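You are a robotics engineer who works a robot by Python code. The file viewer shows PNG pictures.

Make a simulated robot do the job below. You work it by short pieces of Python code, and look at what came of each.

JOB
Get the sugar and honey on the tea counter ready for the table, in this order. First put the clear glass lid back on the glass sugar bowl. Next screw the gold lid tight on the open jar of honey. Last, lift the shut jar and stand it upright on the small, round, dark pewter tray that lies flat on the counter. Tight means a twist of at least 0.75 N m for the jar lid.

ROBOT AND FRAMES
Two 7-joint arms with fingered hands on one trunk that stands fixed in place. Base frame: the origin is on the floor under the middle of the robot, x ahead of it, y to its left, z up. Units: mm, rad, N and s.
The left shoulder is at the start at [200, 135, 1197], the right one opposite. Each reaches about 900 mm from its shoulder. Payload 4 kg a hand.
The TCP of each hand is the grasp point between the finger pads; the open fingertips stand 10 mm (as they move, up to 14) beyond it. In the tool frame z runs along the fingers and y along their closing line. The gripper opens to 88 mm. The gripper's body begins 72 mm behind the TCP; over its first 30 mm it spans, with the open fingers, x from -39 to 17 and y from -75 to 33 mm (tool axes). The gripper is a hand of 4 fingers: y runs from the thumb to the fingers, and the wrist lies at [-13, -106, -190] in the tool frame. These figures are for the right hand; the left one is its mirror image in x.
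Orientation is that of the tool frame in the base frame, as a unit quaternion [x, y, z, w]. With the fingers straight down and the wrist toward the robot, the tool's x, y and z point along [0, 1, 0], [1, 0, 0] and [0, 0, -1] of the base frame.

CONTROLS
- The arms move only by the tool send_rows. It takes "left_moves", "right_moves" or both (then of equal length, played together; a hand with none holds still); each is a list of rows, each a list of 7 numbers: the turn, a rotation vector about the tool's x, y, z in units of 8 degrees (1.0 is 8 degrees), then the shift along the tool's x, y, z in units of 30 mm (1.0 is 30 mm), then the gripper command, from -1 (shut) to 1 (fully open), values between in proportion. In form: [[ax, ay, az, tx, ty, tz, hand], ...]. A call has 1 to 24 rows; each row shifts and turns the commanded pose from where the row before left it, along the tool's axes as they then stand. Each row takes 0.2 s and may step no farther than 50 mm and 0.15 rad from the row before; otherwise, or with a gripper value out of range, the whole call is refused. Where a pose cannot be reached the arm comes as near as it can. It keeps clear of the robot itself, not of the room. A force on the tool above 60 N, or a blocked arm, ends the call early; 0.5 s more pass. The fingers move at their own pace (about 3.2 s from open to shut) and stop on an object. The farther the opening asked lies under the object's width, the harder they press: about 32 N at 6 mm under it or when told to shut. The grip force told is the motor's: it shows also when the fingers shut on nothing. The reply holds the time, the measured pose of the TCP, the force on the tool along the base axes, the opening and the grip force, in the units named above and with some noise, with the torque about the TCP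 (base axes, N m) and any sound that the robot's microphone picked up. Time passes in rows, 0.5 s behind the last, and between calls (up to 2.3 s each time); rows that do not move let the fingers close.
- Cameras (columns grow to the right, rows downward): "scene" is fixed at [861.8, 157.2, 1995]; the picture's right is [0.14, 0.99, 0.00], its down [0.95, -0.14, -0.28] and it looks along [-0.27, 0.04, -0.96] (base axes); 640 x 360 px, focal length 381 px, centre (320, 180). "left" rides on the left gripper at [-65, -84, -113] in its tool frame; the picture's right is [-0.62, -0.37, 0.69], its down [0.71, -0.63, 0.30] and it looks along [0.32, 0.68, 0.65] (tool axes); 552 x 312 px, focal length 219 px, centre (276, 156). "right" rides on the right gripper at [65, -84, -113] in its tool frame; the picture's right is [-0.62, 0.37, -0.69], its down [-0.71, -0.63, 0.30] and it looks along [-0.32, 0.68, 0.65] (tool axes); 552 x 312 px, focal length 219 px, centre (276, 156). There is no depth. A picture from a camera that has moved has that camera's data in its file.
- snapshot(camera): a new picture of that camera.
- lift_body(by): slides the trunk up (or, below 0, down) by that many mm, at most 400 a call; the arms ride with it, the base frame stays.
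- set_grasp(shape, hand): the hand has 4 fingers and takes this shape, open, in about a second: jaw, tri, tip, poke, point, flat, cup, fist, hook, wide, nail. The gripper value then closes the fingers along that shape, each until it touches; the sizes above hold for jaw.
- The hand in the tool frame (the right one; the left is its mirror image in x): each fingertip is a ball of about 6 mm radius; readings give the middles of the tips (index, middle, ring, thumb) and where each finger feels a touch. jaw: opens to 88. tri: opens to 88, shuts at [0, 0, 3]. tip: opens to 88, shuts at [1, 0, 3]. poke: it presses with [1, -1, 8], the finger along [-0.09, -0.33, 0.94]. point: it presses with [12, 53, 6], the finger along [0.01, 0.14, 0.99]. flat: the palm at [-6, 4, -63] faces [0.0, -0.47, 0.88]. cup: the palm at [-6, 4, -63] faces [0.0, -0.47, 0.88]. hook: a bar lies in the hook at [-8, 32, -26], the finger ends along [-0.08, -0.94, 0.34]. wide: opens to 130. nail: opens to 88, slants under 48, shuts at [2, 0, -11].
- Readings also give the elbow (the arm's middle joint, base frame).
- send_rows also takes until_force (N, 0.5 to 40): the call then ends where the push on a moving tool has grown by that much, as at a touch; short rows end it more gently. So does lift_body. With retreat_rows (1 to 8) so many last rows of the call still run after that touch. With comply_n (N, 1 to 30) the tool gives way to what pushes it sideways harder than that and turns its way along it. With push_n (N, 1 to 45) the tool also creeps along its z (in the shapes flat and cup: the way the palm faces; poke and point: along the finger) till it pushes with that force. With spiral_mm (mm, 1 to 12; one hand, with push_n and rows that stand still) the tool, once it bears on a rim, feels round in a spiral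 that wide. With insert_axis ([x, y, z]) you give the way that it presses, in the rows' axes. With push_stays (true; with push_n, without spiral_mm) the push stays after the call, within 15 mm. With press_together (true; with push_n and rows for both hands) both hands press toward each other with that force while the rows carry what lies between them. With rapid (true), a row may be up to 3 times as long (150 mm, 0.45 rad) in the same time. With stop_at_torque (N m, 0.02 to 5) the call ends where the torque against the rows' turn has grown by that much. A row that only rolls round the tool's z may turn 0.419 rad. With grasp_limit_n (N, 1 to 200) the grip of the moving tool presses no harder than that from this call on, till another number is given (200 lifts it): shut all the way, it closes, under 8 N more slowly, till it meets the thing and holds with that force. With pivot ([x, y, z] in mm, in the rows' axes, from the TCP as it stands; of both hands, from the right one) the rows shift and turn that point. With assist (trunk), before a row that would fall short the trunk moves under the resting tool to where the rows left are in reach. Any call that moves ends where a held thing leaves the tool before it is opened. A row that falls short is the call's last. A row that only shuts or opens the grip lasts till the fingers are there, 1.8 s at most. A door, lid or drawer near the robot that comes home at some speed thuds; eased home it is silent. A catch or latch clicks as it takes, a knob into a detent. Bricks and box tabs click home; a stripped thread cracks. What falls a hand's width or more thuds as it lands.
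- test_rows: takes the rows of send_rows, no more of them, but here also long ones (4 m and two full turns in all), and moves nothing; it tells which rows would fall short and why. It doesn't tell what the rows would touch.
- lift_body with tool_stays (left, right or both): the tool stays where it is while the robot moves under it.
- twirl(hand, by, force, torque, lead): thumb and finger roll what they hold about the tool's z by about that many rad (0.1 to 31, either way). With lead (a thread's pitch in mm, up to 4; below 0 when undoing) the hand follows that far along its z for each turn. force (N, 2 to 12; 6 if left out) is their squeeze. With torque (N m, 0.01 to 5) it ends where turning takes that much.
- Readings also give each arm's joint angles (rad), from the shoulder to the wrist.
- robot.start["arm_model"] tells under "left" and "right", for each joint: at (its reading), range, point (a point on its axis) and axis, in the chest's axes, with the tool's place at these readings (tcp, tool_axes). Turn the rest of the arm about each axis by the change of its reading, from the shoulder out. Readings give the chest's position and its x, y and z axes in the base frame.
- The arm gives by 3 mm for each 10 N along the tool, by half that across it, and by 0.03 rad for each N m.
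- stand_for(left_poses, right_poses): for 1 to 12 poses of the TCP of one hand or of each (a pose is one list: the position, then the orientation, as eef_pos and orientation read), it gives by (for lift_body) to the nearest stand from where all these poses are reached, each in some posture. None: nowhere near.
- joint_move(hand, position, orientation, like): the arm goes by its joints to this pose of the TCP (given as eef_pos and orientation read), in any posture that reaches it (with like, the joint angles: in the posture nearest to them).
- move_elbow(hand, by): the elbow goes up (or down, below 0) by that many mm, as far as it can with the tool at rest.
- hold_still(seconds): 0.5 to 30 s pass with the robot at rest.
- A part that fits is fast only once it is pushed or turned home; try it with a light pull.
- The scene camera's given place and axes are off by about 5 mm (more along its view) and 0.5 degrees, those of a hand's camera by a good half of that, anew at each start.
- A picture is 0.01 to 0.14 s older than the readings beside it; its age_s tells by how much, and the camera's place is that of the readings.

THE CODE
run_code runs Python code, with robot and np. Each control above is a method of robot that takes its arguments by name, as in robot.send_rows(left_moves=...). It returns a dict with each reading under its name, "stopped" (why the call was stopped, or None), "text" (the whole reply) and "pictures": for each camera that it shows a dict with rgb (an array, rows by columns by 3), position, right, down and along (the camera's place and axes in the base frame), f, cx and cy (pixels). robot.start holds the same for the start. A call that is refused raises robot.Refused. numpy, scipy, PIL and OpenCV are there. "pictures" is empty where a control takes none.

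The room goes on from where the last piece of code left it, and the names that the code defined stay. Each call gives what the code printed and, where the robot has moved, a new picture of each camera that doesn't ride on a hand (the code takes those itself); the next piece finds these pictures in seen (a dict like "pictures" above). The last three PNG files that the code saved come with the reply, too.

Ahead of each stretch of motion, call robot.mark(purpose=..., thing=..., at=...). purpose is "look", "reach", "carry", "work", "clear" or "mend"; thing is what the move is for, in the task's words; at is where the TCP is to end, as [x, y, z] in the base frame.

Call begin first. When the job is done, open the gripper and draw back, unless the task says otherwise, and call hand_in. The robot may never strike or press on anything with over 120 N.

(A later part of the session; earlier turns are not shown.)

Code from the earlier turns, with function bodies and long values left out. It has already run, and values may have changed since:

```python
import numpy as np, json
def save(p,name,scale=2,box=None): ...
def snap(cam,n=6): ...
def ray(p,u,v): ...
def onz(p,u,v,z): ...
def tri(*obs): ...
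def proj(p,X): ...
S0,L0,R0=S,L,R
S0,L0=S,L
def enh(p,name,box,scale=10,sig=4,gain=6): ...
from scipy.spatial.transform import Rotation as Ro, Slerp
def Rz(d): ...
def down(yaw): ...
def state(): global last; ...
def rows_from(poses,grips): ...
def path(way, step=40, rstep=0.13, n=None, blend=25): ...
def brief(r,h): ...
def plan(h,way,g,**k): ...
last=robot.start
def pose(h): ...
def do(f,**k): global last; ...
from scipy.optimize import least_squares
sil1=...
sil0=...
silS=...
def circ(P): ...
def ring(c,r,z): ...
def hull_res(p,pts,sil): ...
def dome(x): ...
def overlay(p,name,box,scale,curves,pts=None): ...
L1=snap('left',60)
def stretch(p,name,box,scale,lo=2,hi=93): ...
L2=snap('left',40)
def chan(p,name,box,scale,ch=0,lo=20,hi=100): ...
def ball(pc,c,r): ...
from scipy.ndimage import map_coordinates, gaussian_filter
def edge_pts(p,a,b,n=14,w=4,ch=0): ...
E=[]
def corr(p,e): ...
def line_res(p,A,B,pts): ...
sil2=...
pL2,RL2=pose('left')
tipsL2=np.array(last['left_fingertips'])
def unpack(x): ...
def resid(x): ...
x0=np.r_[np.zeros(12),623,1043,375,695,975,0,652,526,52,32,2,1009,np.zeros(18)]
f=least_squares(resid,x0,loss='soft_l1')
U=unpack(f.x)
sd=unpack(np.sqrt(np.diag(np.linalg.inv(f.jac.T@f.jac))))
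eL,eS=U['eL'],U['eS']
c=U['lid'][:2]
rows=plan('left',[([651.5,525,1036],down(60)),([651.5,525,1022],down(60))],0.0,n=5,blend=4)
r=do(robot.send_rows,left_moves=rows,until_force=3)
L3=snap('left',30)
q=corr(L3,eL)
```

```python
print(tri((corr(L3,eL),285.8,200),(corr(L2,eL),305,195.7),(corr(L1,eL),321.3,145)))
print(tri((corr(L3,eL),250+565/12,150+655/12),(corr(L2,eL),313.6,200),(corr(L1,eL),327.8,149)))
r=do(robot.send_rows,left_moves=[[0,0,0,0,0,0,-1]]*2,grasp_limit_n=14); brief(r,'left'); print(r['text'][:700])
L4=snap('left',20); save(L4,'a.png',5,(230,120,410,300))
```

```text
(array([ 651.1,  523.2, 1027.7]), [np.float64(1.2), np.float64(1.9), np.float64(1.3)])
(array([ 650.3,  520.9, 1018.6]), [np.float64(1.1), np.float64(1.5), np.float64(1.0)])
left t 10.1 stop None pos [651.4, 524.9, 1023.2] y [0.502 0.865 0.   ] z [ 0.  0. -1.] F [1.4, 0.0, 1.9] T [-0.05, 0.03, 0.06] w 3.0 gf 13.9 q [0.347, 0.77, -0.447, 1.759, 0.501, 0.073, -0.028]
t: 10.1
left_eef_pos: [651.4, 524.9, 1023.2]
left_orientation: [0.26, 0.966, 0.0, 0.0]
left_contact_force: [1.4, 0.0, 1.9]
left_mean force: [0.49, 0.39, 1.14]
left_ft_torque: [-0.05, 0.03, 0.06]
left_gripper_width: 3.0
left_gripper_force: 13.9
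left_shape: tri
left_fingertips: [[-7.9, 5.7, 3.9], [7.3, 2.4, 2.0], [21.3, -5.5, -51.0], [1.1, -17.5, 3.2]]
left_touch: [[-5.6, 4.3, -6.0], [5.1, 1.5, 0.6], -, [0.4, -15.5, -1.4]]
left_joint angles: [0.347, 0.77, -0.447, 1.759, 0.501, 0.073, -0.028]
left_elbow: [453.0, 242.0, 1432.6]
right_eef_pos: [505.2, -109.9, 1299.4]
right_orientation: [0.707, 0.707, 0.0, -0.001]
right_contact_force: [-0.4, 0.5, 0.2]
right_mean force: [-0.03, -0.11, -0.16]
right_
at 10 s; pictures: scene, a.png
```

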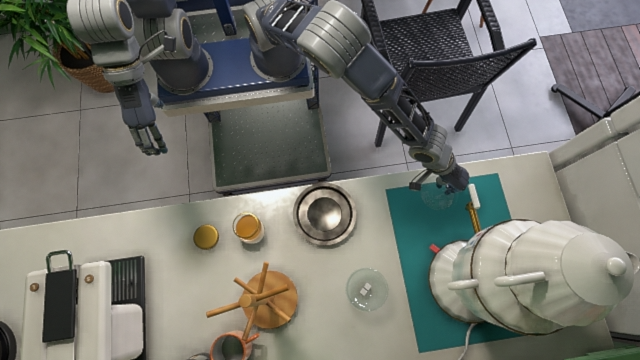

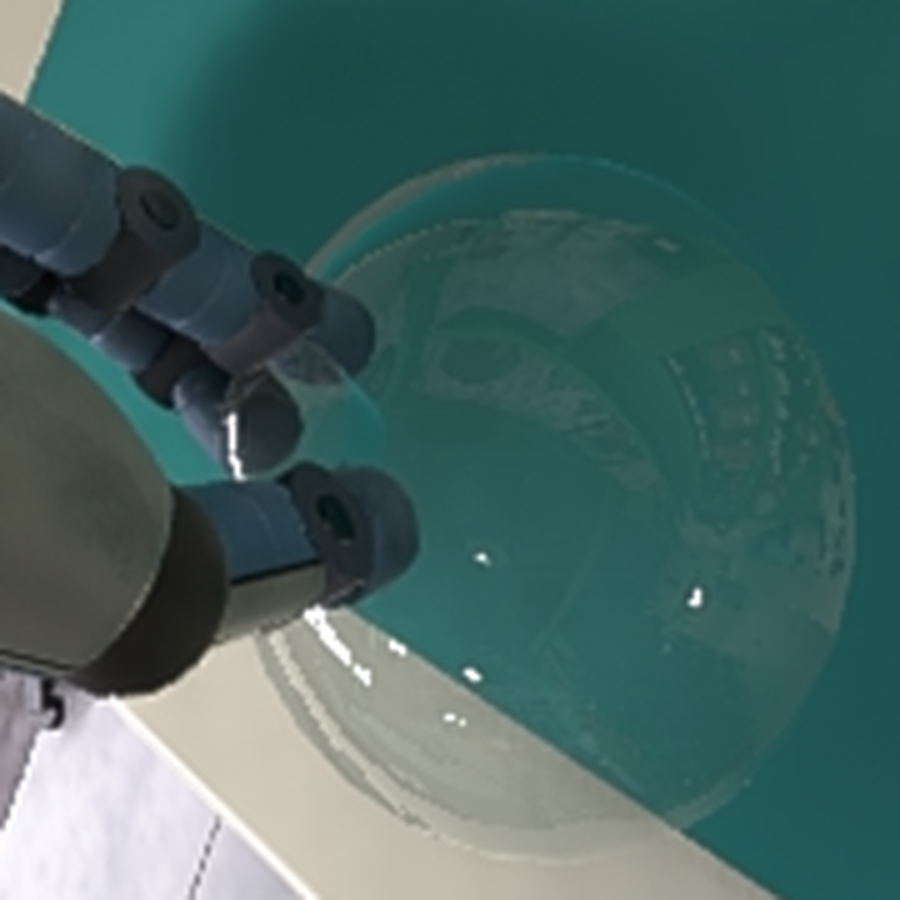

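```python
for s_,r_ in (((266,263),(233,1.6)),((290,321),(232,8.4)),((244.5,339),(285,16.6)),((235,279),(243,68)),((207,315),(320.5,13))): print(tri((corr(S0,eS),*s_),(R0,*r_)))
print(onz(corr(S0,eS),288,286,1330))
L4=snap('left',40); P4=pose('left')
robot.mark(purpose='carry',thing='clear glass lid',at=[878,270,1075])
rows=plan('left',[([651.4,524,1044],down(60)),([655,455,1075],down(52)),([790,305,1108],down(25))],-1,step=24,blend=10)
print(len(rows),robot.test_rows(left_moves=rows)['text'])
r=do(robot.send_rows,left_moves=rows); brief(r,'left'); print(r['text'][:520])
L5=snap('left',40); P5=pose('left'); save(L5,'a.png',2); enh(L5,'b.png',(260,30,460,312),4,sig=6,gain=4)
```

```text
(array([ 789.6,   58.9, 1212.8]), [np.float64(0.4), np.float64(0.4)])
(array([ 909.8,   86.7, 1135.7]), [np.float64(0.7), np.float64(0.7)])
(array([ 924.7,    2.8, 1215.5]), [np.float64(0.4), np.float64(0.4)])
(array([ 806.6,  -21.5, 1135.4]), [np.float64(0.4), np.float64(0.4)])
(array([ 869.9,  -40.8, 1293.2]), [np.float64(1.5), np.float64(1.5)])
[ 843.52956063  105.83309178 1330.        ]
14 every row is in reach
left fingertips at the last pose, as now bent (base frame): [[799.0, 301.0, 1102.0], [790.0, 314.0, 1104.0], [776.0, 322.0, 1157.0], [775.0, 299.0, 1103.0]]
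left t 13.4 stop None pos [789.1, 304.9, 1105.2] y [ 0.908  0.419 -0.003] z [-0.005  0.003 -1.   ] F [-0.5, 0.4, -1.0] T [-0.01, -0.02, -0.03] w 2.4 gf 13.8 q [0.024, 0.632, -0.353, 1.653, 0.351, 0.26, -0.124]
t: 13.4
left_eef_pos: [789.1, 304.9, 1105.2]
left_orientation: [0.539, 0.842, 0.0, -0.003]
left_contact_force: [-0.5, 0.4, -1.0]
left_ft_torque: [-0.01, -0.02, -0.03]
left_gripper_width: 2.4
left_gripper_force: 13.8
left_shape: tri
left_fingertips: [[-8.9, 7.7, 4.8], [8.4, 1.8, 2.0], [21.8, -3.4, -54.8], [-1.1, -12.2, 1.1]]
left_touch: [[-9.2, 9.3, 0.7], [4.9, 2.4, 0.8], -, [-1.6, -9.7, 1.2]]
left_joint angles: [0.024, 0.632, -0.353, 1.653, 0.351, 0.26, -0.124]
left_elbow: [440.7, 153.9, 1467.9]
right_eef_pos: [505
at 13 s; pictures: scene, a.png, b.png
```

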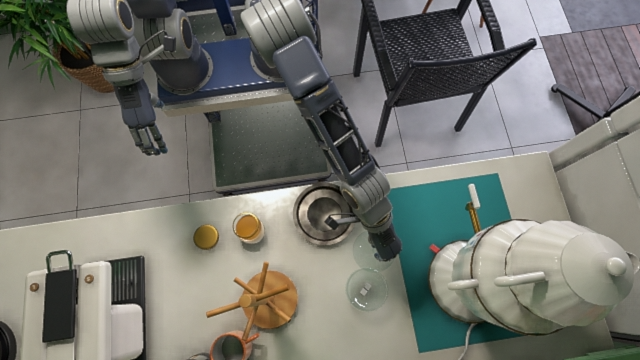

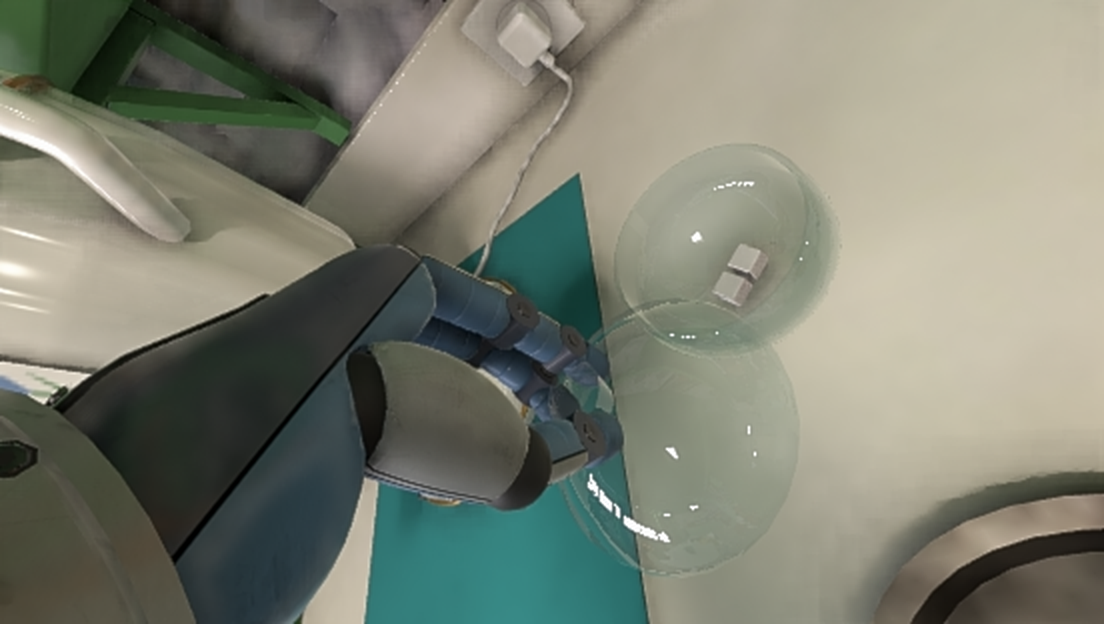

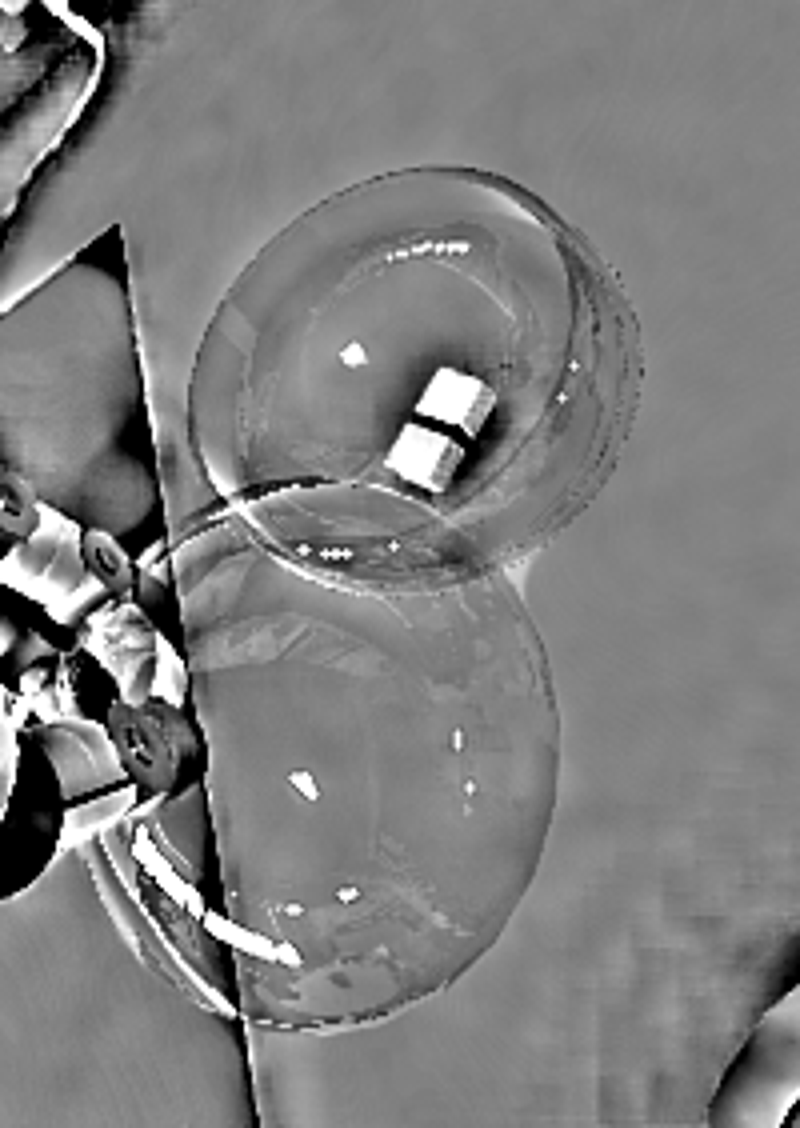

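```python
S5=snap('scene',40)
enh(L5,'a.png',(300,62,430,192),8,sig=8,gain=4); enh(L5,'b.png',(265,138,415,298),7,sig=8,gain=4); enh(S5,'c.png',(335,220,415,320),10,sig=8,gain=3)
```

```text
at 13 s; pictures: a.png, b.png, c.png
```

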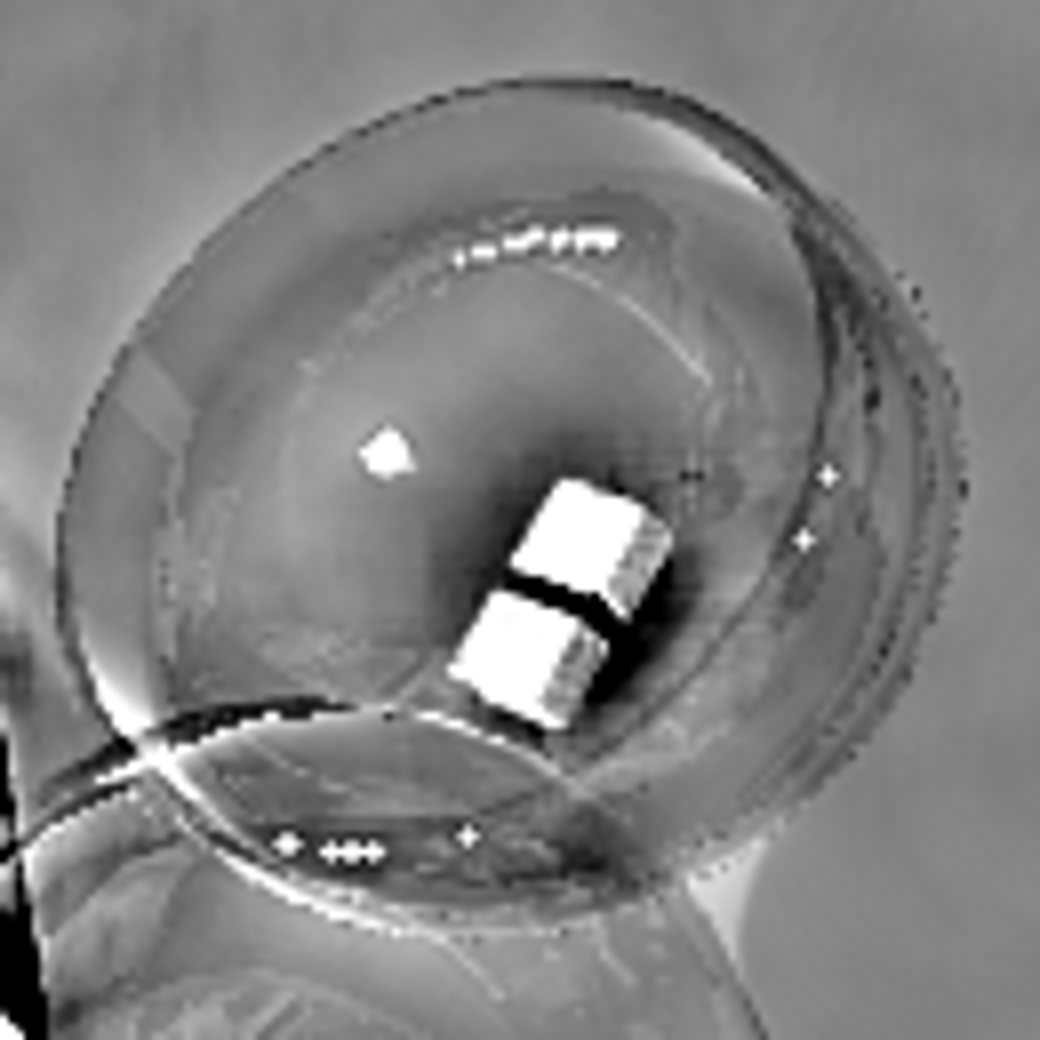

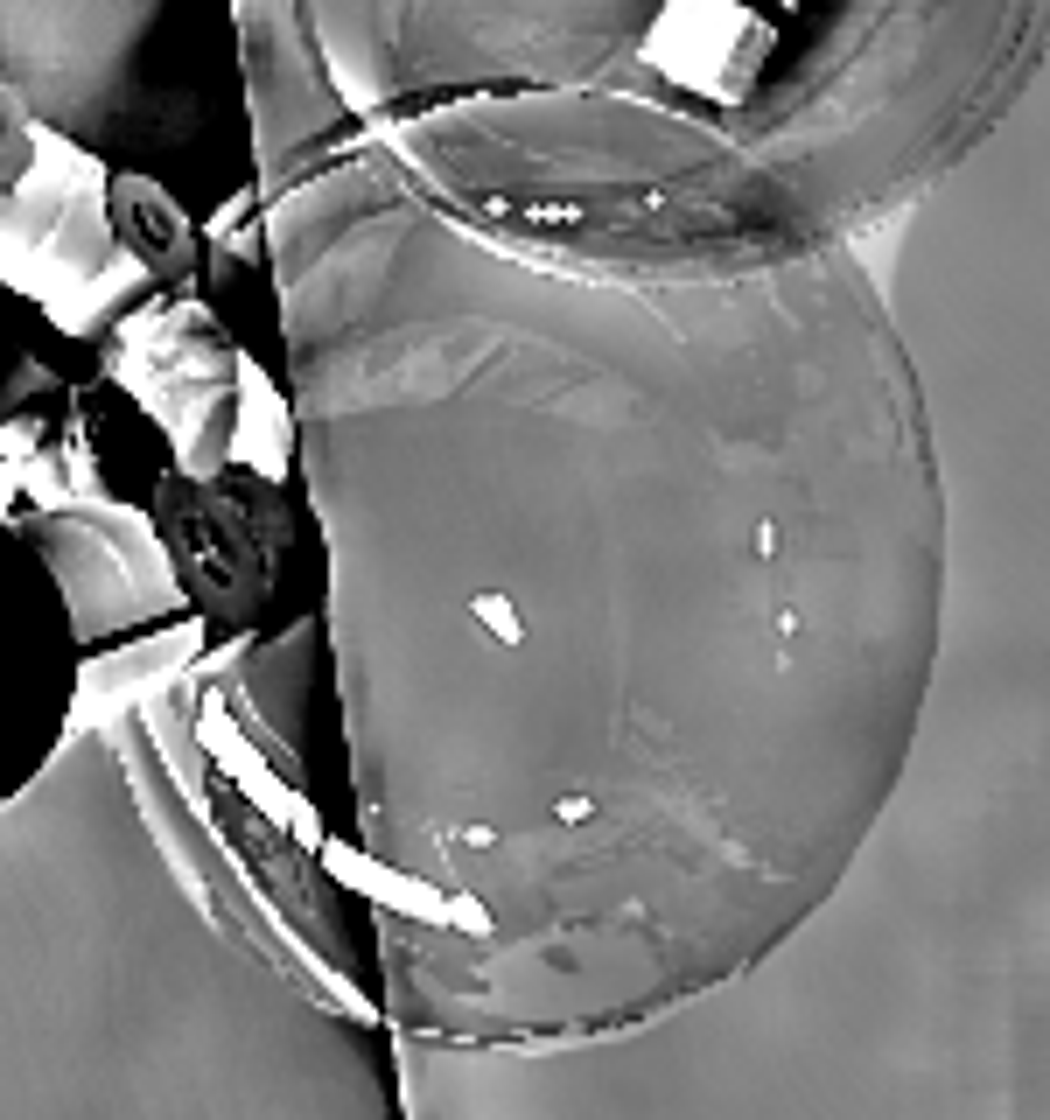

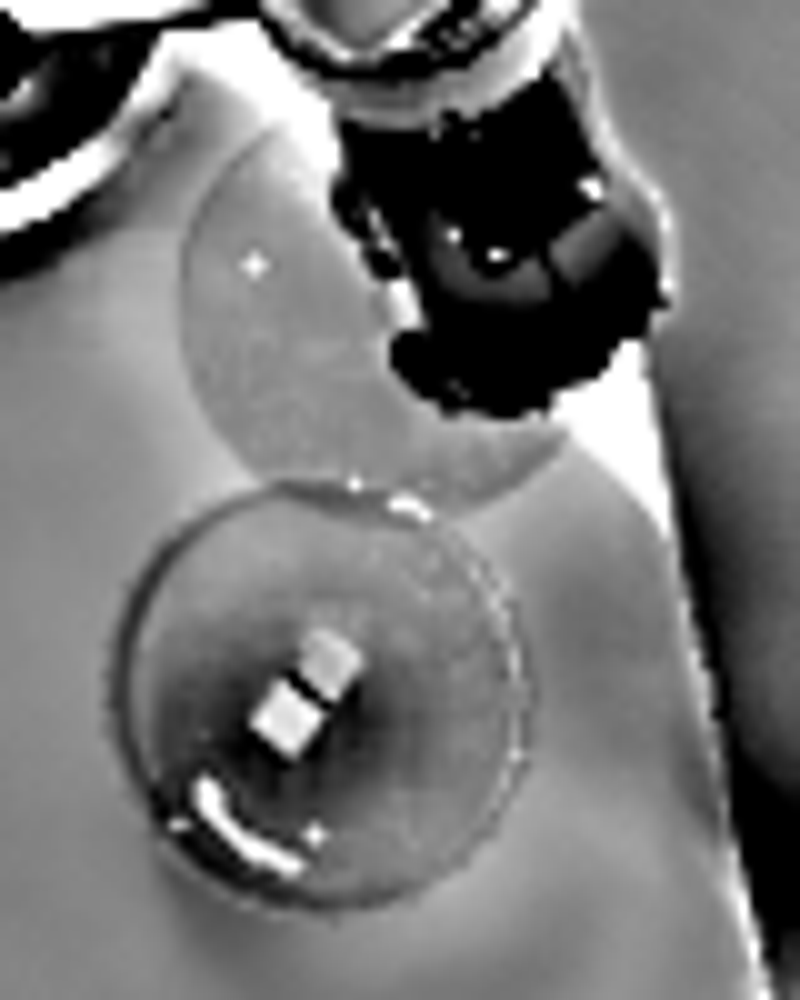

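```python
enh(L4,'a.png',(265,138,415,298),7,sig=8,gain=4); enh(L0,'b.png',(285,35,355,105),12,sig=8,gain=4); save(L5,'c.png',8,(300,62,430,192))
```

```text
at 13 s; pictures: a.png, b.png, c.png
```

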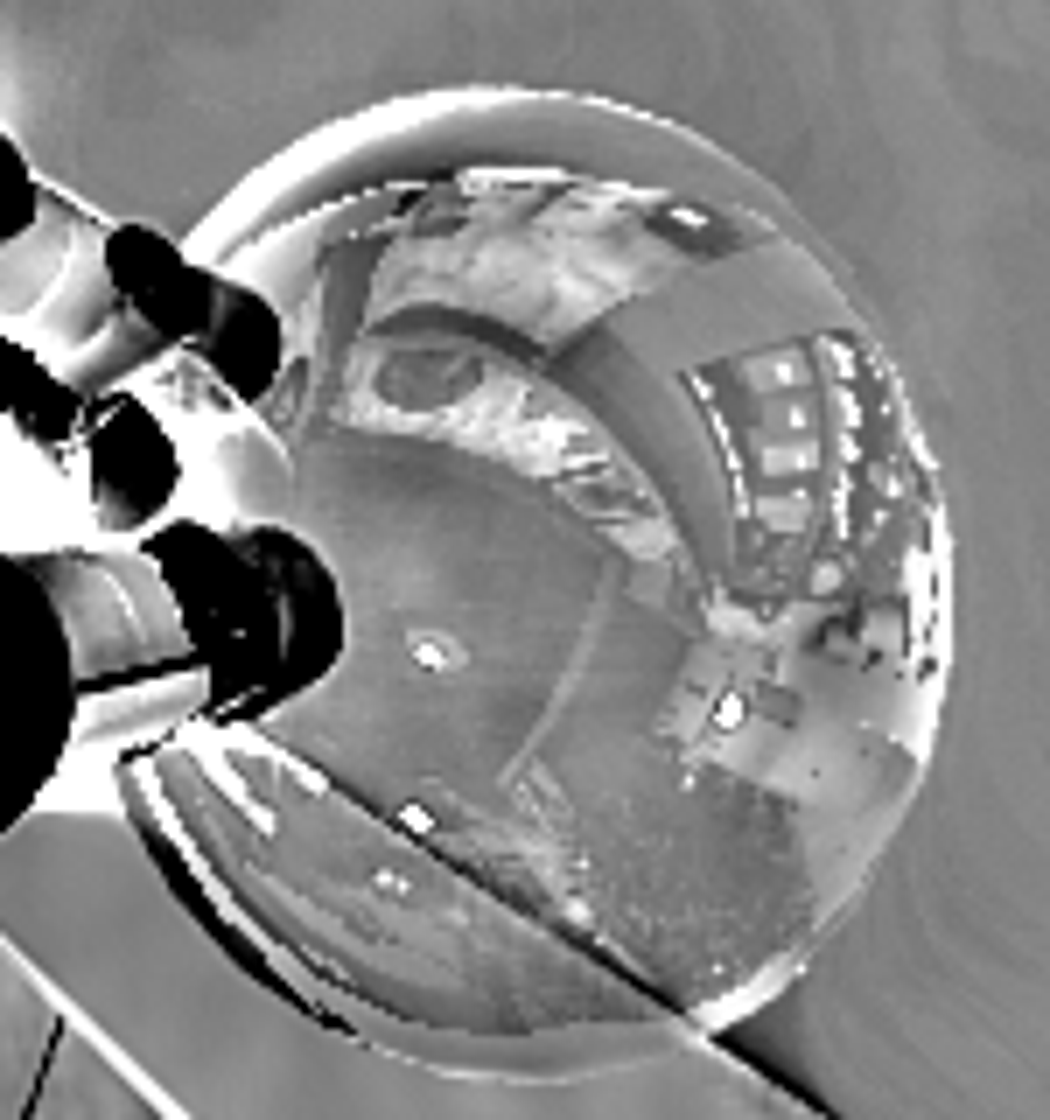

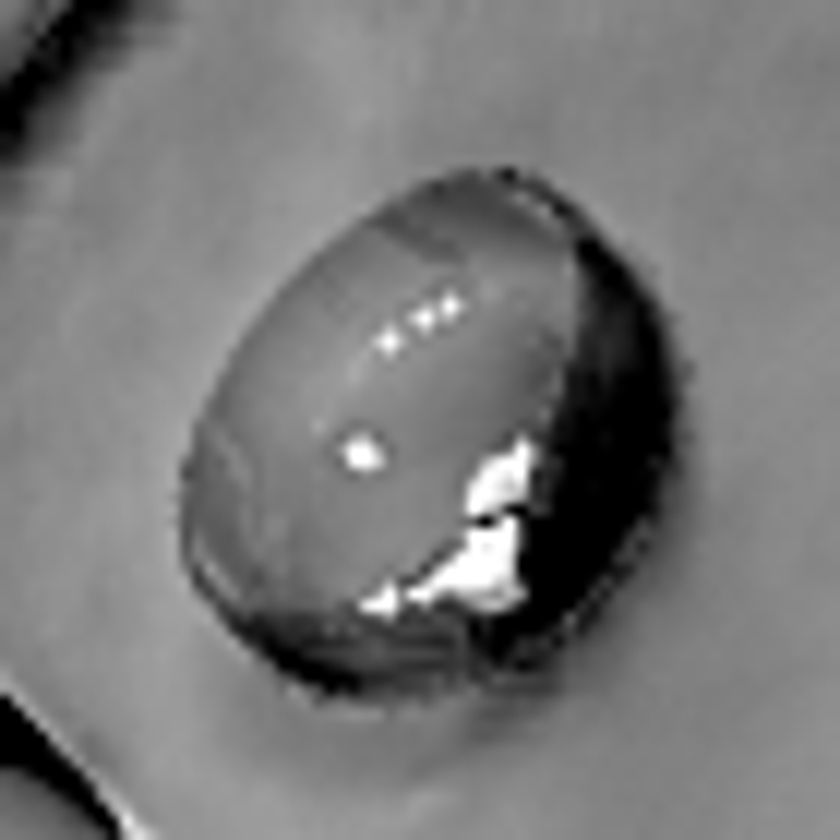

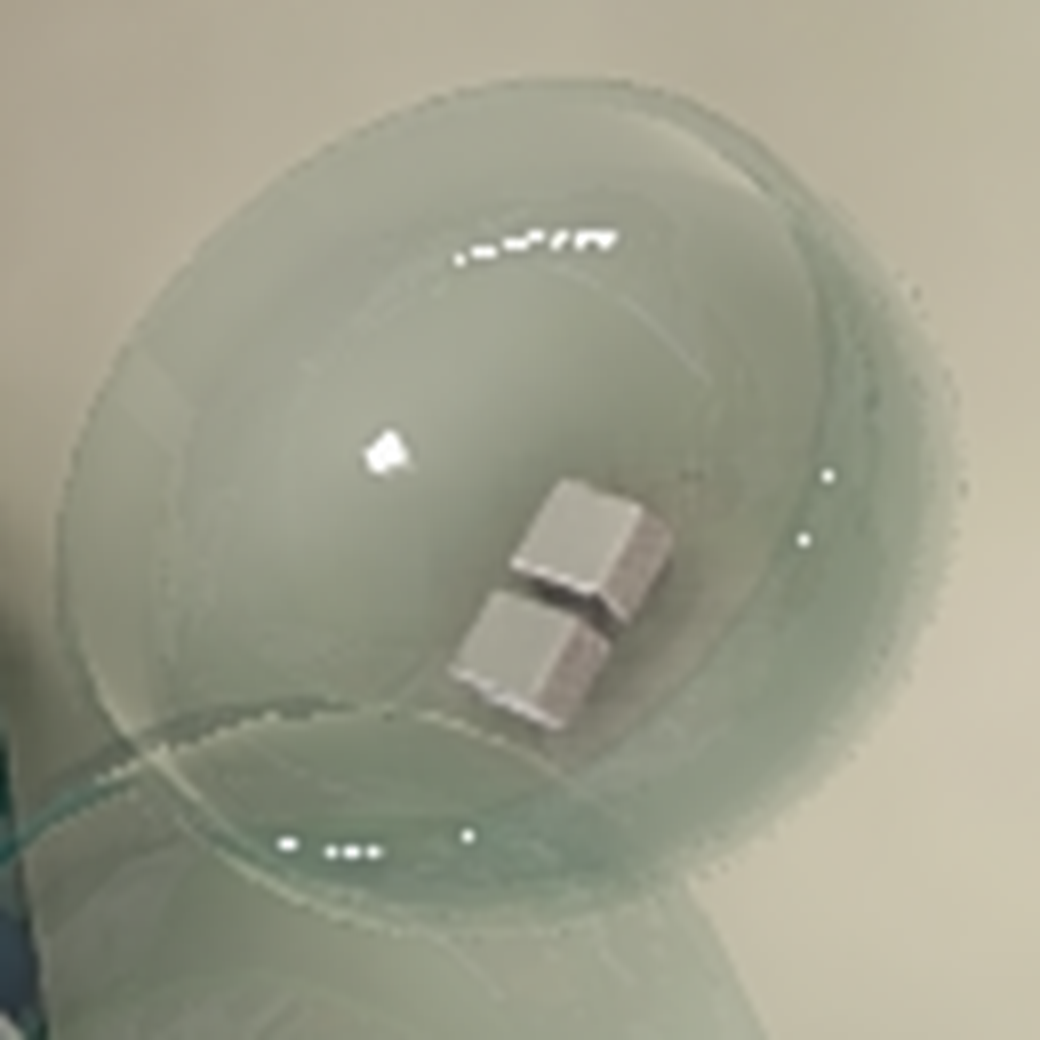

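```python
bo5=np.array([(56,560),(70,470),(105,385),(170,290),(250,205),(340,145),(440,97),(540,76),(620,80),(62,640),(90,710)])/8+(300,62)
bi5=np.array([(790,215),(818,290),(825,380),(808,480),(770,570),(715,650),(650,720),(570,775),(480,812),(380,825)])/8+(300,62)
bo0=np.array([(178,520),(190,440),(225,360),(280,290),(350,225),(420,183),(490,168)])/12+(285,35); bi0=np.array([(578,250),(575,330),(555,400)])/12+(285,35)
boS=np.array([(110,690),(130,595),(185,525),(260,483),(320,477),(470,545),(515,615),(532,700),(515,785),(470,855),(400,903),(320,915),(240,897),(165,840),(125,775)])/10+(335,220)
sil4=np.array([(185,245),(250,180),(330,125),(420,92),(500,84),(590,94),(680,127),(760,180),(830,255),(890,350),(935,450),(955,560),(950,680),(925,780),(875,880),(810,965),(730,1030),(640,1070),(540,1086),(440,1078),(350,1045),(270,995),(195,920),(140,840),(115,770)])/7+(265,138)
sil5=np.array([(205,228),(280,160),(350,118),(430,88),(510,76),(600,83),(680,108),(770,162),(850,245),(905,345),(938,460),(946,570),(932,690),(895,795),(835,890),(750,972),(650,1025),(540,1054),(440,1052),(330,1015),(260,972),(195,910),(140,825),(105,740)])/7+(265,138)
silS5=np.array([(275,128),(225,165),(190,225),(178,295),(188,370),(220,440),(260,482),(460,512),(520,485),(570,440)])/10+(335,220)
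E2=E+[('L',L5,'right',edge_pts(L5,(290.5,93),(299.5,155))),('L',L5,'right',edge_pts(L5,(321.5,290),(324.5,308),6)),('L',L5,'back',edge_pts(L5,(285,90.5),(252,116))),('L',L4,'front',edge_pts(L4,(315,250),(383,298)))]
def ring_res(p,c,r,z,pts): return hull_res(p,ring(c,r,z),pts)
views=[L0,L1,L2,L3,L4,L5]
def corr(p,e):
    M=np.c_[p['right'],p['down'],p['along']]; U_,_,V=np.linalg.svd(M); M=U_@V
    M2=M@Ro.from_rotvec(np.radians(e[3:6])).as_matrix()
    q=dict(p); q['position']=p['position']+M@e[:3]; q['right'],q['down'],q['along']=M2.T
    if len(e)>6: q['f']=p['f']*(1+e[6]/100)
    return q
names=[('eS',7),('eL',7),('mat',6),('lid',6),('bowl',6),('lid4',2),('lid5',5),('dv',36)]
def unpack(x):
    o={};i=0
    for k,n in names: o[k]=x[i:i+n]; i+=n
    return o
def resid(x,verbose=False):
    u=unpack(x); x0,x1,y0,y1,zm,yaw=u['mat']; dv=u['dv'].reshape(-1,6)
    cam={id(S0):corr(S0,u['eS'])}
    for i,q in enumerate(views): cam[id(q)]=corr(q,u['eL']+np.r_[dv[i],0])
    K=lambda p:cam[id(p)]
    c=np.array([620,535,0]); C=lambda a,b: c+Rz(yaw)@(np.array([a,b,zm])-c)
    ln=dict(front=(C(x0,y0),C(x0,y1)),back=(C(x1,y0),C(x1,y1)),right=(C(x0,y0),C(x1,y0)),left=(C(x0,y1),C(x1,y1)))
    out=[line_res(K(p),*ln[w],pts)/0.6 for nm,p,w,pts in E2]
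    cx,cy,r,h,dz,zk=u['lid']
    D0=np.vstack([dome([0,0,r,h,dz]),ring((0,0),r,0)])
    for p,s in ((L0,sil0),(L1,sil1),(L2,sil2),(S0,silS)): out.append(hull_res(K(p),D0+[cx,cy,zm],s)/1.0)
    out.append(hull_res(K(L4),D0+[*u['lid4'],zm],sil4)/0.7)
    D5=Ro.from_rotvec(np.radians([*u['lid5'][3:],0])).apply(D0)+u['lid5'][:3]
    out.append(hull_res(K(L5),D5,sil5)/0.7); out.append(hull_res(K(S0),D5,silS5)/0.7)
    bx,by,bz,ro,t,rb=u['bowl']
    out+=[ring_res(K(L5),(bx,by),ro,bz,bo5)/.6,ring_res(K(L5),(bx,by),ro-t,bz,bi5)/.8,ring_res(K(L0),(bx,by),ro,bz,bo0)/.6,ring_res(K(L0),(bx,by),ro-t,bz,bi0)/.8,ring_res(K(S0),(bx,by),rb,bz-15,boS)/.6]
    for p,uv in ((L0,(295,208.7)),(L1,(327.8,149)),(L2,(313.6,200))): out.append((proj(K(p),[cx,cy,zk])-uv)/1.5)
    q=corr(L2,u['eL'])
    for t,uv in ((tipsL2[0],(240+330/8,140+210/8)),(tipsL2[1],(240+238/8,140+312/8))): out.append((proj(q,pL2+RL2@t)-uv)/1.2)
    out+= [u['eS']/[5,5,8,.5,.5,.5,.7],u['eL']/[2.7,2.7,4,.27,.27,.27,.7],(dv/[.5,.5,.5,.1,.1,.1]).ravel()]
    if verbose: print([round(float(np.sqrt(np.mean(o**2))),1) for o in out])
    return np.concatenate(out)
x0=np.r_[np.zeros(14),620,1040,375,695,979,0,652,525,51,28,2,1013,878,270,1035,52,3,54,650,520,789,305,1062,0,0,np.zeros(36)]
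f=least_squares(resid,x0,loss='soft_l1',max_nfev=30); U=unpack(f.x); sd=unpack(np.sqrt(np.diag(np.linalg.pinv(f.jac.T@f.jac))))
np.set_printoptions(suppress=True,linewidth=160)
for k in U: print(k,U[k].round(2),sd[k].round(2) if k!='dv' else '')
resid(f.x,True); print(P4[0],P5[0])
print('lid in tool',P4[1].T@(np.r_[U['lid4'],U['mat'][4]]-P4[0]),P5[1].T@(U['lid5'][:3]-P5[0]))
```

```text
[ 0.1  0.  -0.   0.   0.1 -0.1 -0.   0.  -0.1 -0.1 -0.   0.   0.1  0. ]
[ 0. -0. -0.  0. -0.  0.]
[ 0.  0. -0. -0. -0.  0.  0.  0. -0. -0. -0. -0.  0.  0.]
[-0.7 -0.6  3.1 -0.6 -0.5 -0.4 -0.4 -0.2 -0.1 -0.1 -0.   0.1  0.1  0.3]
eS [ 1.22 -0.64 -0.09  0.35  0.04  0.31  0.02] [4.05 4.13 5.75 0.24 0.23 0.25 0.56]
eL [ 0.36 -1.48  8.9  -0.11  0.06  0.28 -0.23] [0.78 0.77 2.26 0.18 0.15 0.18 0.44]
mat [ 618.87 1038.66  376.11  696.4   979.11   -0.03] [0.72 1.94 1.21 2.28 2.01 0.23]
lid [ 651.04  524.18   51.38   18.66    2.45 1013.96] [0.73 1.58 0.44 3.64 1.4  2.47]
bowl [ 870.85  272.85 1038.28   49.87    3.11   51.73] [1.7  1.7  2.35 0.78 0.99 0.47]
lid4 [648.96 521.26] [0.73 1.68]
lid5 [ 785.56  301.1  1062.04   -0.61    4.95] [1.12 1.54 1.99 0.93 0.71]
dv [ 0.17 -0.08  0.02  0.03  0.1   0.05  0.09  0.19  0.29 -0.04  0.06  0.05 -0.26  0.09 -0.17 -0.02 -0.12 -0.07  0.    0.    0.   -0.   -0.    0.    0.23 -0.21
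  0.13  0.01  0.   -0.01 -0.27 -0.12 -0.18  0.01 -0.04  0.  ] 
[0.6, 0.1, 0.1, 0.1, 0.1, 0.2, 0.1, 0.1, 0.6, 0.2, 0.1, 0.1, 0.1, 0.1, 0.1, 0.1, 1.6, 0.4, 0.5, 0.5, 0.4, 0.6, 0.3, 0.4, 0.5, 0.5, 0.2, 0.2, 0.2, 0.1, 0.4, 0.2, 0.2, 0.2, 0.4, 1.0, 0.4]
[ 651.4  524.9 1023.2] [ 789.1  304.9 1105.2]
lid in tool [ 0.2781648  -4.37287165 44.08524068] [-2.1829312  -4.66703351 43.16079344]
at 13 s; pictures: none, as the robot has not moved
```

```python
eL,eS=U['eL'],U['eS']; BOWL=U['bowl'].copy()
off=P5[1].T@(U['lid5'][:3]-P5[0])
Rt=Rz(-3)@Ro.from_rotvec(np.radians([1.3,-4.6,0])).as_matrix()@P5[1]
tgt=np.array([BOWL[0],BOWL[1],BOWL[2]+8])-Rt@off; print(tgt)
robot.mark(purpose='carry',thing='clear glass lid',at=[float(v) for v in (tgt-[0,0,9]).round()])
rows=plan('left',[(tgt+[-8,3,12],Rt),(tgt,Rt)],-1,step=18,blend=8)
r=do(robot.send_rows,left_moves=rows); brief(r,'left'); print(r['left_fingertips'])
L6=snap('left',40); P6=pose('left'); S6=snap('scene',30)
enh(L6,'a.png',(265,138,440,312),6,sig=8,gain=4); enh(S6,'c.png',(335,250,415,330),10,sig=8,gain=3)
overlay(corr(L6,eL),'b.png',(265,138,440,312),6,[ring(BOWL[:2],BOWL[3],BOWL[2])],sil5)
```

```text
[ 871.06445452  275.65879243 1089.65853457]
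left t 15.2 stop None pos [872.2, 278.8, 1090.2] y [0.922 0.378 0.077] z [ 0.075  0.019 -0.997] F [-1.0, 0.9, -1.3] T [0.04, 0.0, 0.0] w 0.0 gf 14.0 q [-0.009, 0.812, -0.344, 1.393, 0.365, 0.267, -0.066]
[[-12.9, 4.9, 4.5], [5.7, 2.2, 3.6], [21.8, -3.4, -54.8], [4.7, -9.9, 0.6]]
at 15 s; pictures: scene, a.png, c.png, b.png
```

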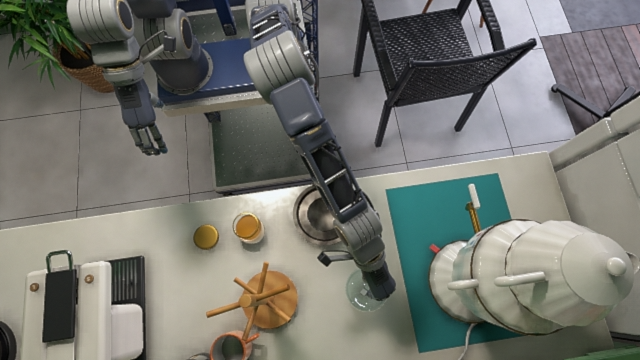

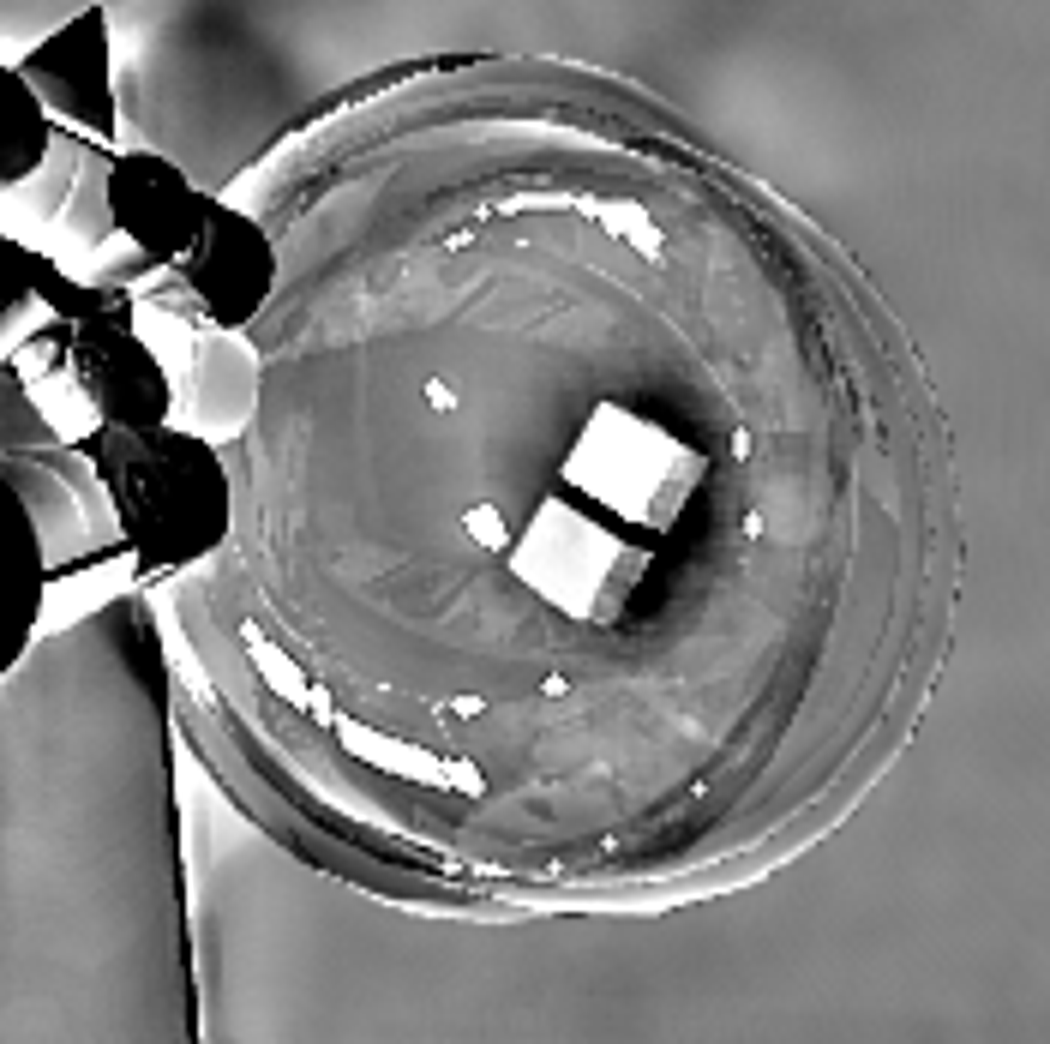

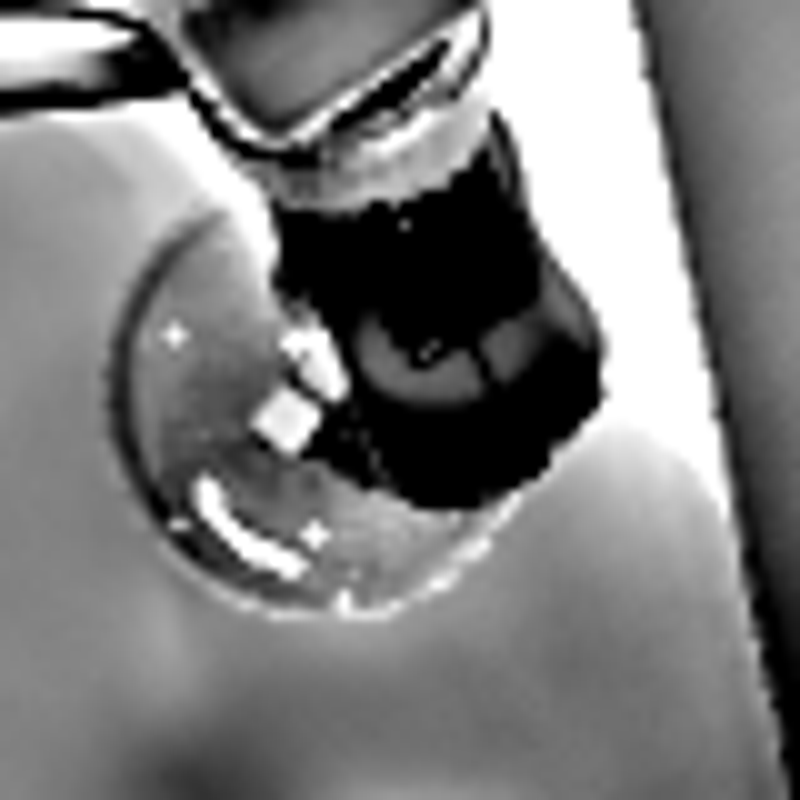

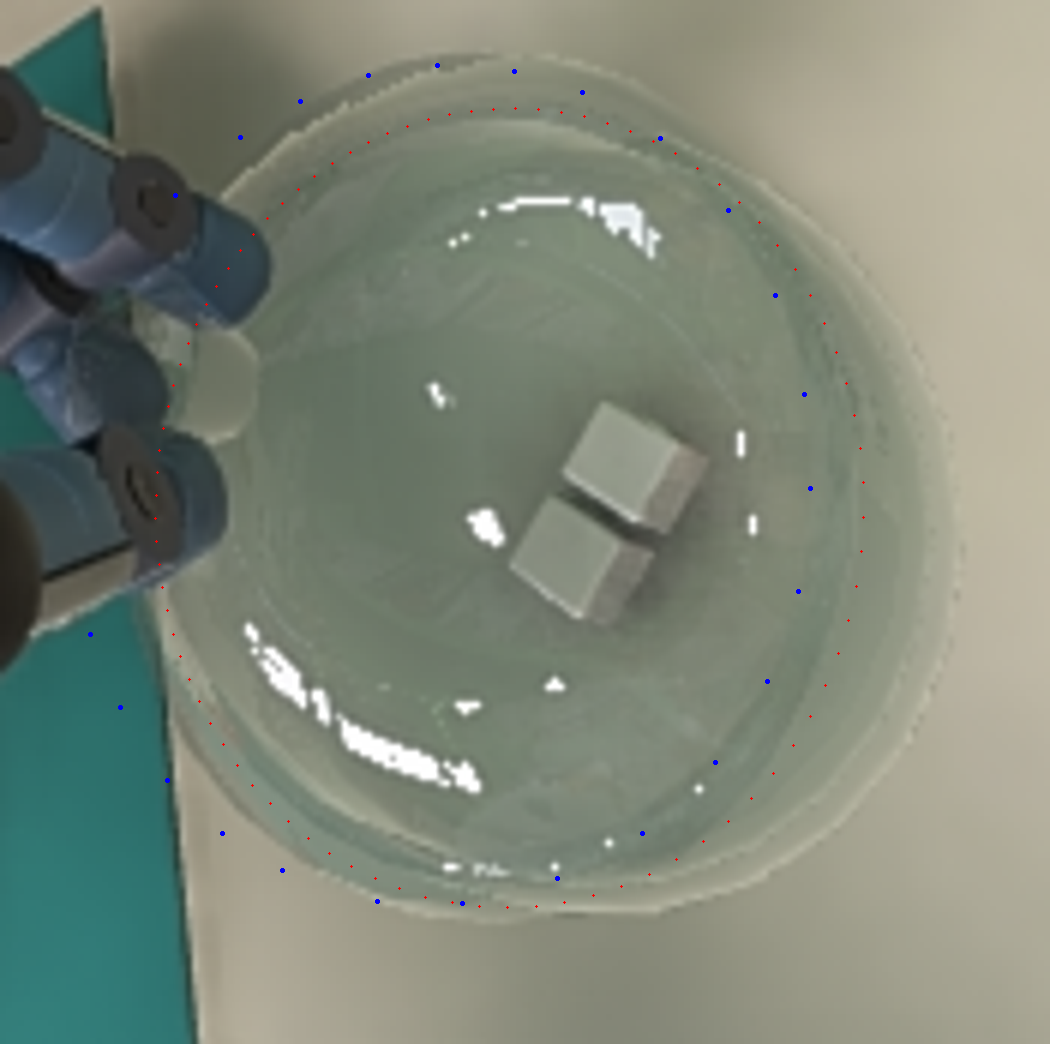

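```python
sil6=np.array([(222,195),(280,132),(350,88),(430,58),(500,52),(570,62),(650,100),(690,132),(135,610),(175,730),(230,810),(300,868),(390,910),(490,924),(550,917)])/6+(265,138)
cx,cy,r_,h_,dz,zk=U['lid']; D0=np.vstack([dome([0,0,r_,h_,dz]),ring((0,0),r_,0)]); q=corr(L6,eL); hk=zk-U['mat'][4]
def T5(x,P): return Ro.from_rotvec(np.radians([*x[3:5],0])).apply(P)+x[:3]
stem=np.array([265+215/6,138+387/6])
print('stem L4',(proj(corr(L4,eL),[*U['lid4'],zk])-(265,138))*7)
f6=least_squares(lambda x:np.r_[hull_res(q,T5(x,D0),sil6)/.6,(proj(q,T5(x,[0,0,hk]))-stem)/2,x[3:]/8],[871,273,1046,0,0]); print(f6.x.round(1),f6.fun.round(1),np.sqrt(np.diag(np.linalg.inv(f6.jac.T@f6.jac))).round(1))
overlay(q,'b.png',(265,138,440,312),6,[T5(f6.x,ring((0,0),r_,0))],sil6)
overlay(corr(S6,eS),'c.png',(335,250,415,330),10,[T5(f6.x,ring((0,0),r_,0))])
```

```text
stem L4 [247.60942251 488.02435324]
[ 870.9  270.9 1046.9   -8.     1.3] [-0.2  0.1 -0.4  0.2  0.4  0.7  0.  -1.  -0.3  0.5  0.5 -0.5 -0.6  0.2  0.4 -0.4  0.2 -1.   0.2] [0.2 0.3 0.5 1.  0.7]
at 15 s; pictures: b.png, c.png
```

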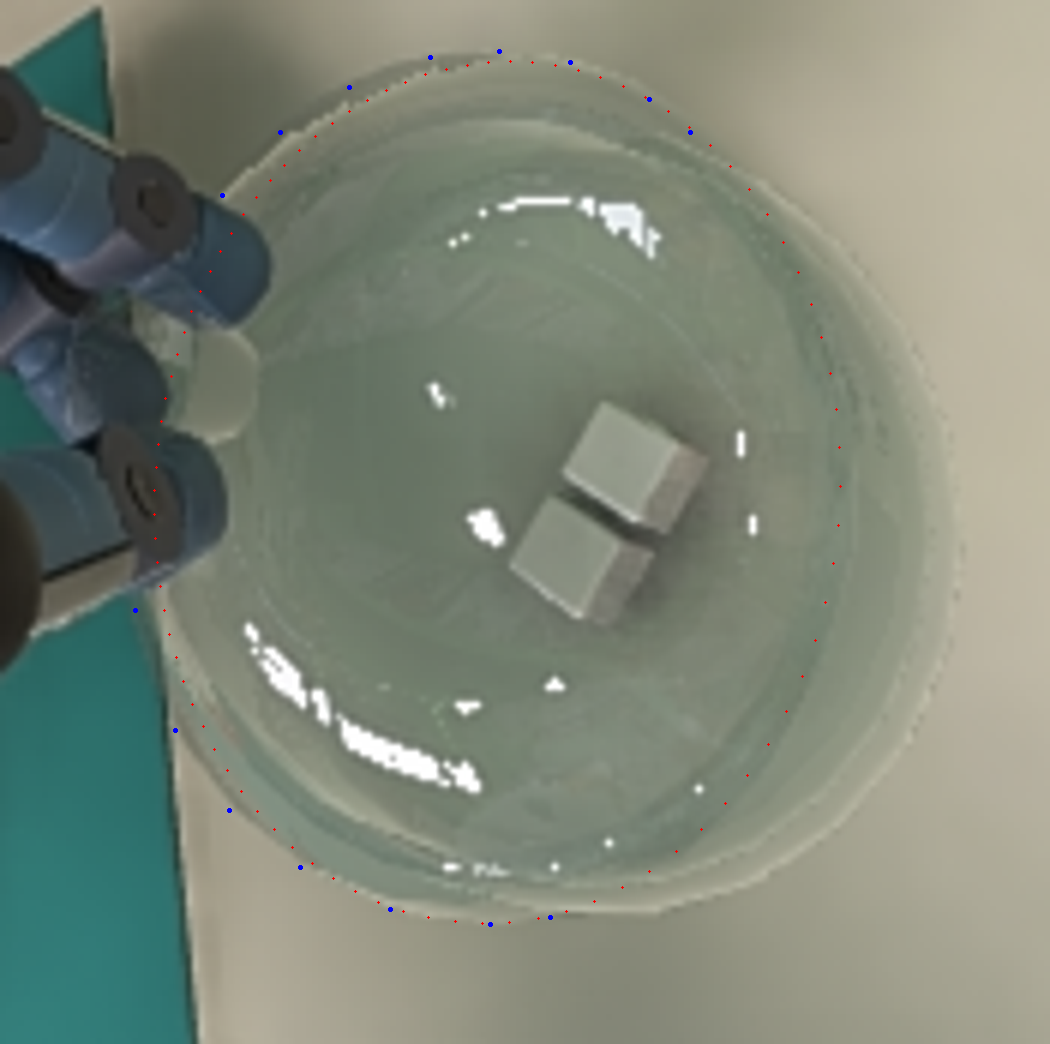

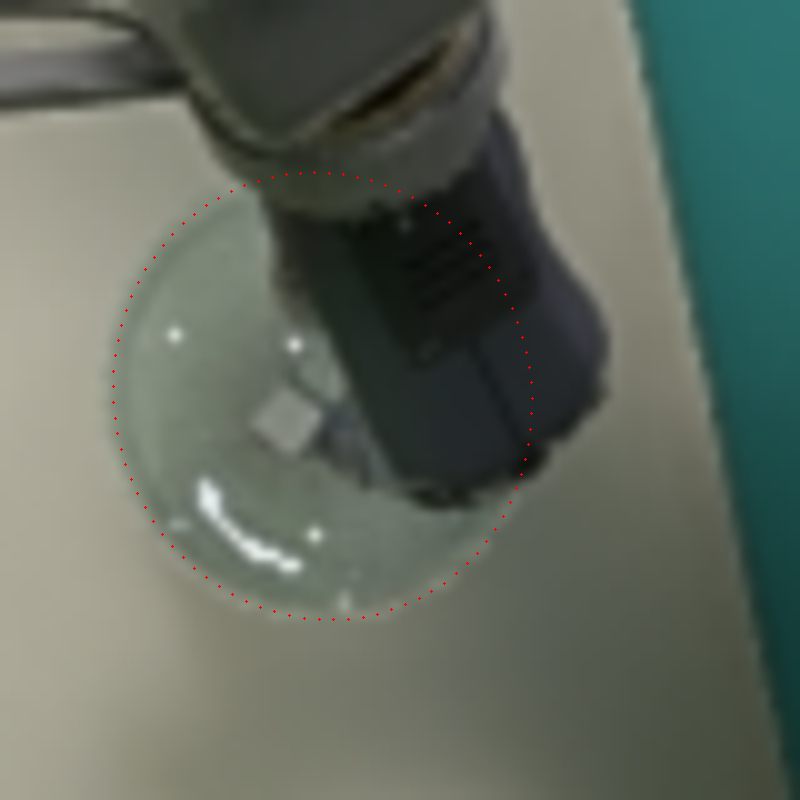

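```python
p,Rm=pose('left'); off=Rm.T@(f6.x[:3]-p)
Rt=Ro.from_rotvec(np.radians([7,-1,0])).as_matrix()@Rm
a=np.array([BOWL[0],BOWL[1],1044])-Rt@off
rows=plan('left',[(a,Rt)],-1,n=3)+rows_from([(a-[0,0,k],Rt) for k in (0,2.5,5,7,9,11,13)],[-1]*6)
r=do(robot.send_rows,left_moves=rows,until_force=3); brief(r,'left'); print(a,r['text'][:600])
L7=snap('left',30); P7=pose('left'); S7=snap('scene',20)
enh(L7,'a.png',(265,138,440,312),6,sig=8,gain=4); save(S7,'c.png',8,(335,250,415,330))
overlay(corr(L7,eL),'b.png',(265,138,440,312),6,[ring(BOWL[:2],BOWL[3],BOWL[2]),ring(BOWL[:2],5.5,BOWL[2]+hk)])
```

```text
left t 17.3 stop stopped in row 8 (left hand): the force on the tool changed by as much as was asked; the commanded pose now lies on the row's line, as far along as the tool got pos [871.6, 273.6, 1082.6] y [0.921 0.365 0.137] z [ 0.09   0.144 -0.986] F [0.6, -0.7, 0.7] T [-0.04, 0.07, -0.03] w 0.0 gf 13.3 q [-0.148, 0.843, -0.492, 1.443, 0.328, 0.176, -0.005]
[ 871.39657335  275.43491045 1087.9662356 ] t: 17.3
left_eef_pos: [871.6, 273.6, 1082.6]
left_orientation: [0.557, 0.826, 0.085, -0.003]
left_contact_force: [0.6, -0.7, 0.7]
left_ft_torque: [-0.04, 0.07, -0.03]
left_gripper_width: 0.0
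left_gripper_force: 13.3
left_shape: tri
left_fingertips: [[-12.2, 7.8, 5.1], [7.7, 1.0, 1.4], [21.8, -3.4, -54.8], [3.3, -10.1, 2.1]]
left_touch: [[-9.6, 8.2, -6.3], [3.4, 2.7, -1.0], -, [1.9, -11.5, 0.0]]
left_joint angles: [-0.148, 0.843, -0.492, 1.443, 0.328, 0.176, -0.005]
left_elbow: [489.3, 109.9, 1413.3]
right_eef_pos: [505.2, -110.1, 1299.3]
right_orientation: [0.707, 0.707, 0.0, -0.001]
right_con
at 17 s; pictures: scene, a.png, c.png, b.png
```

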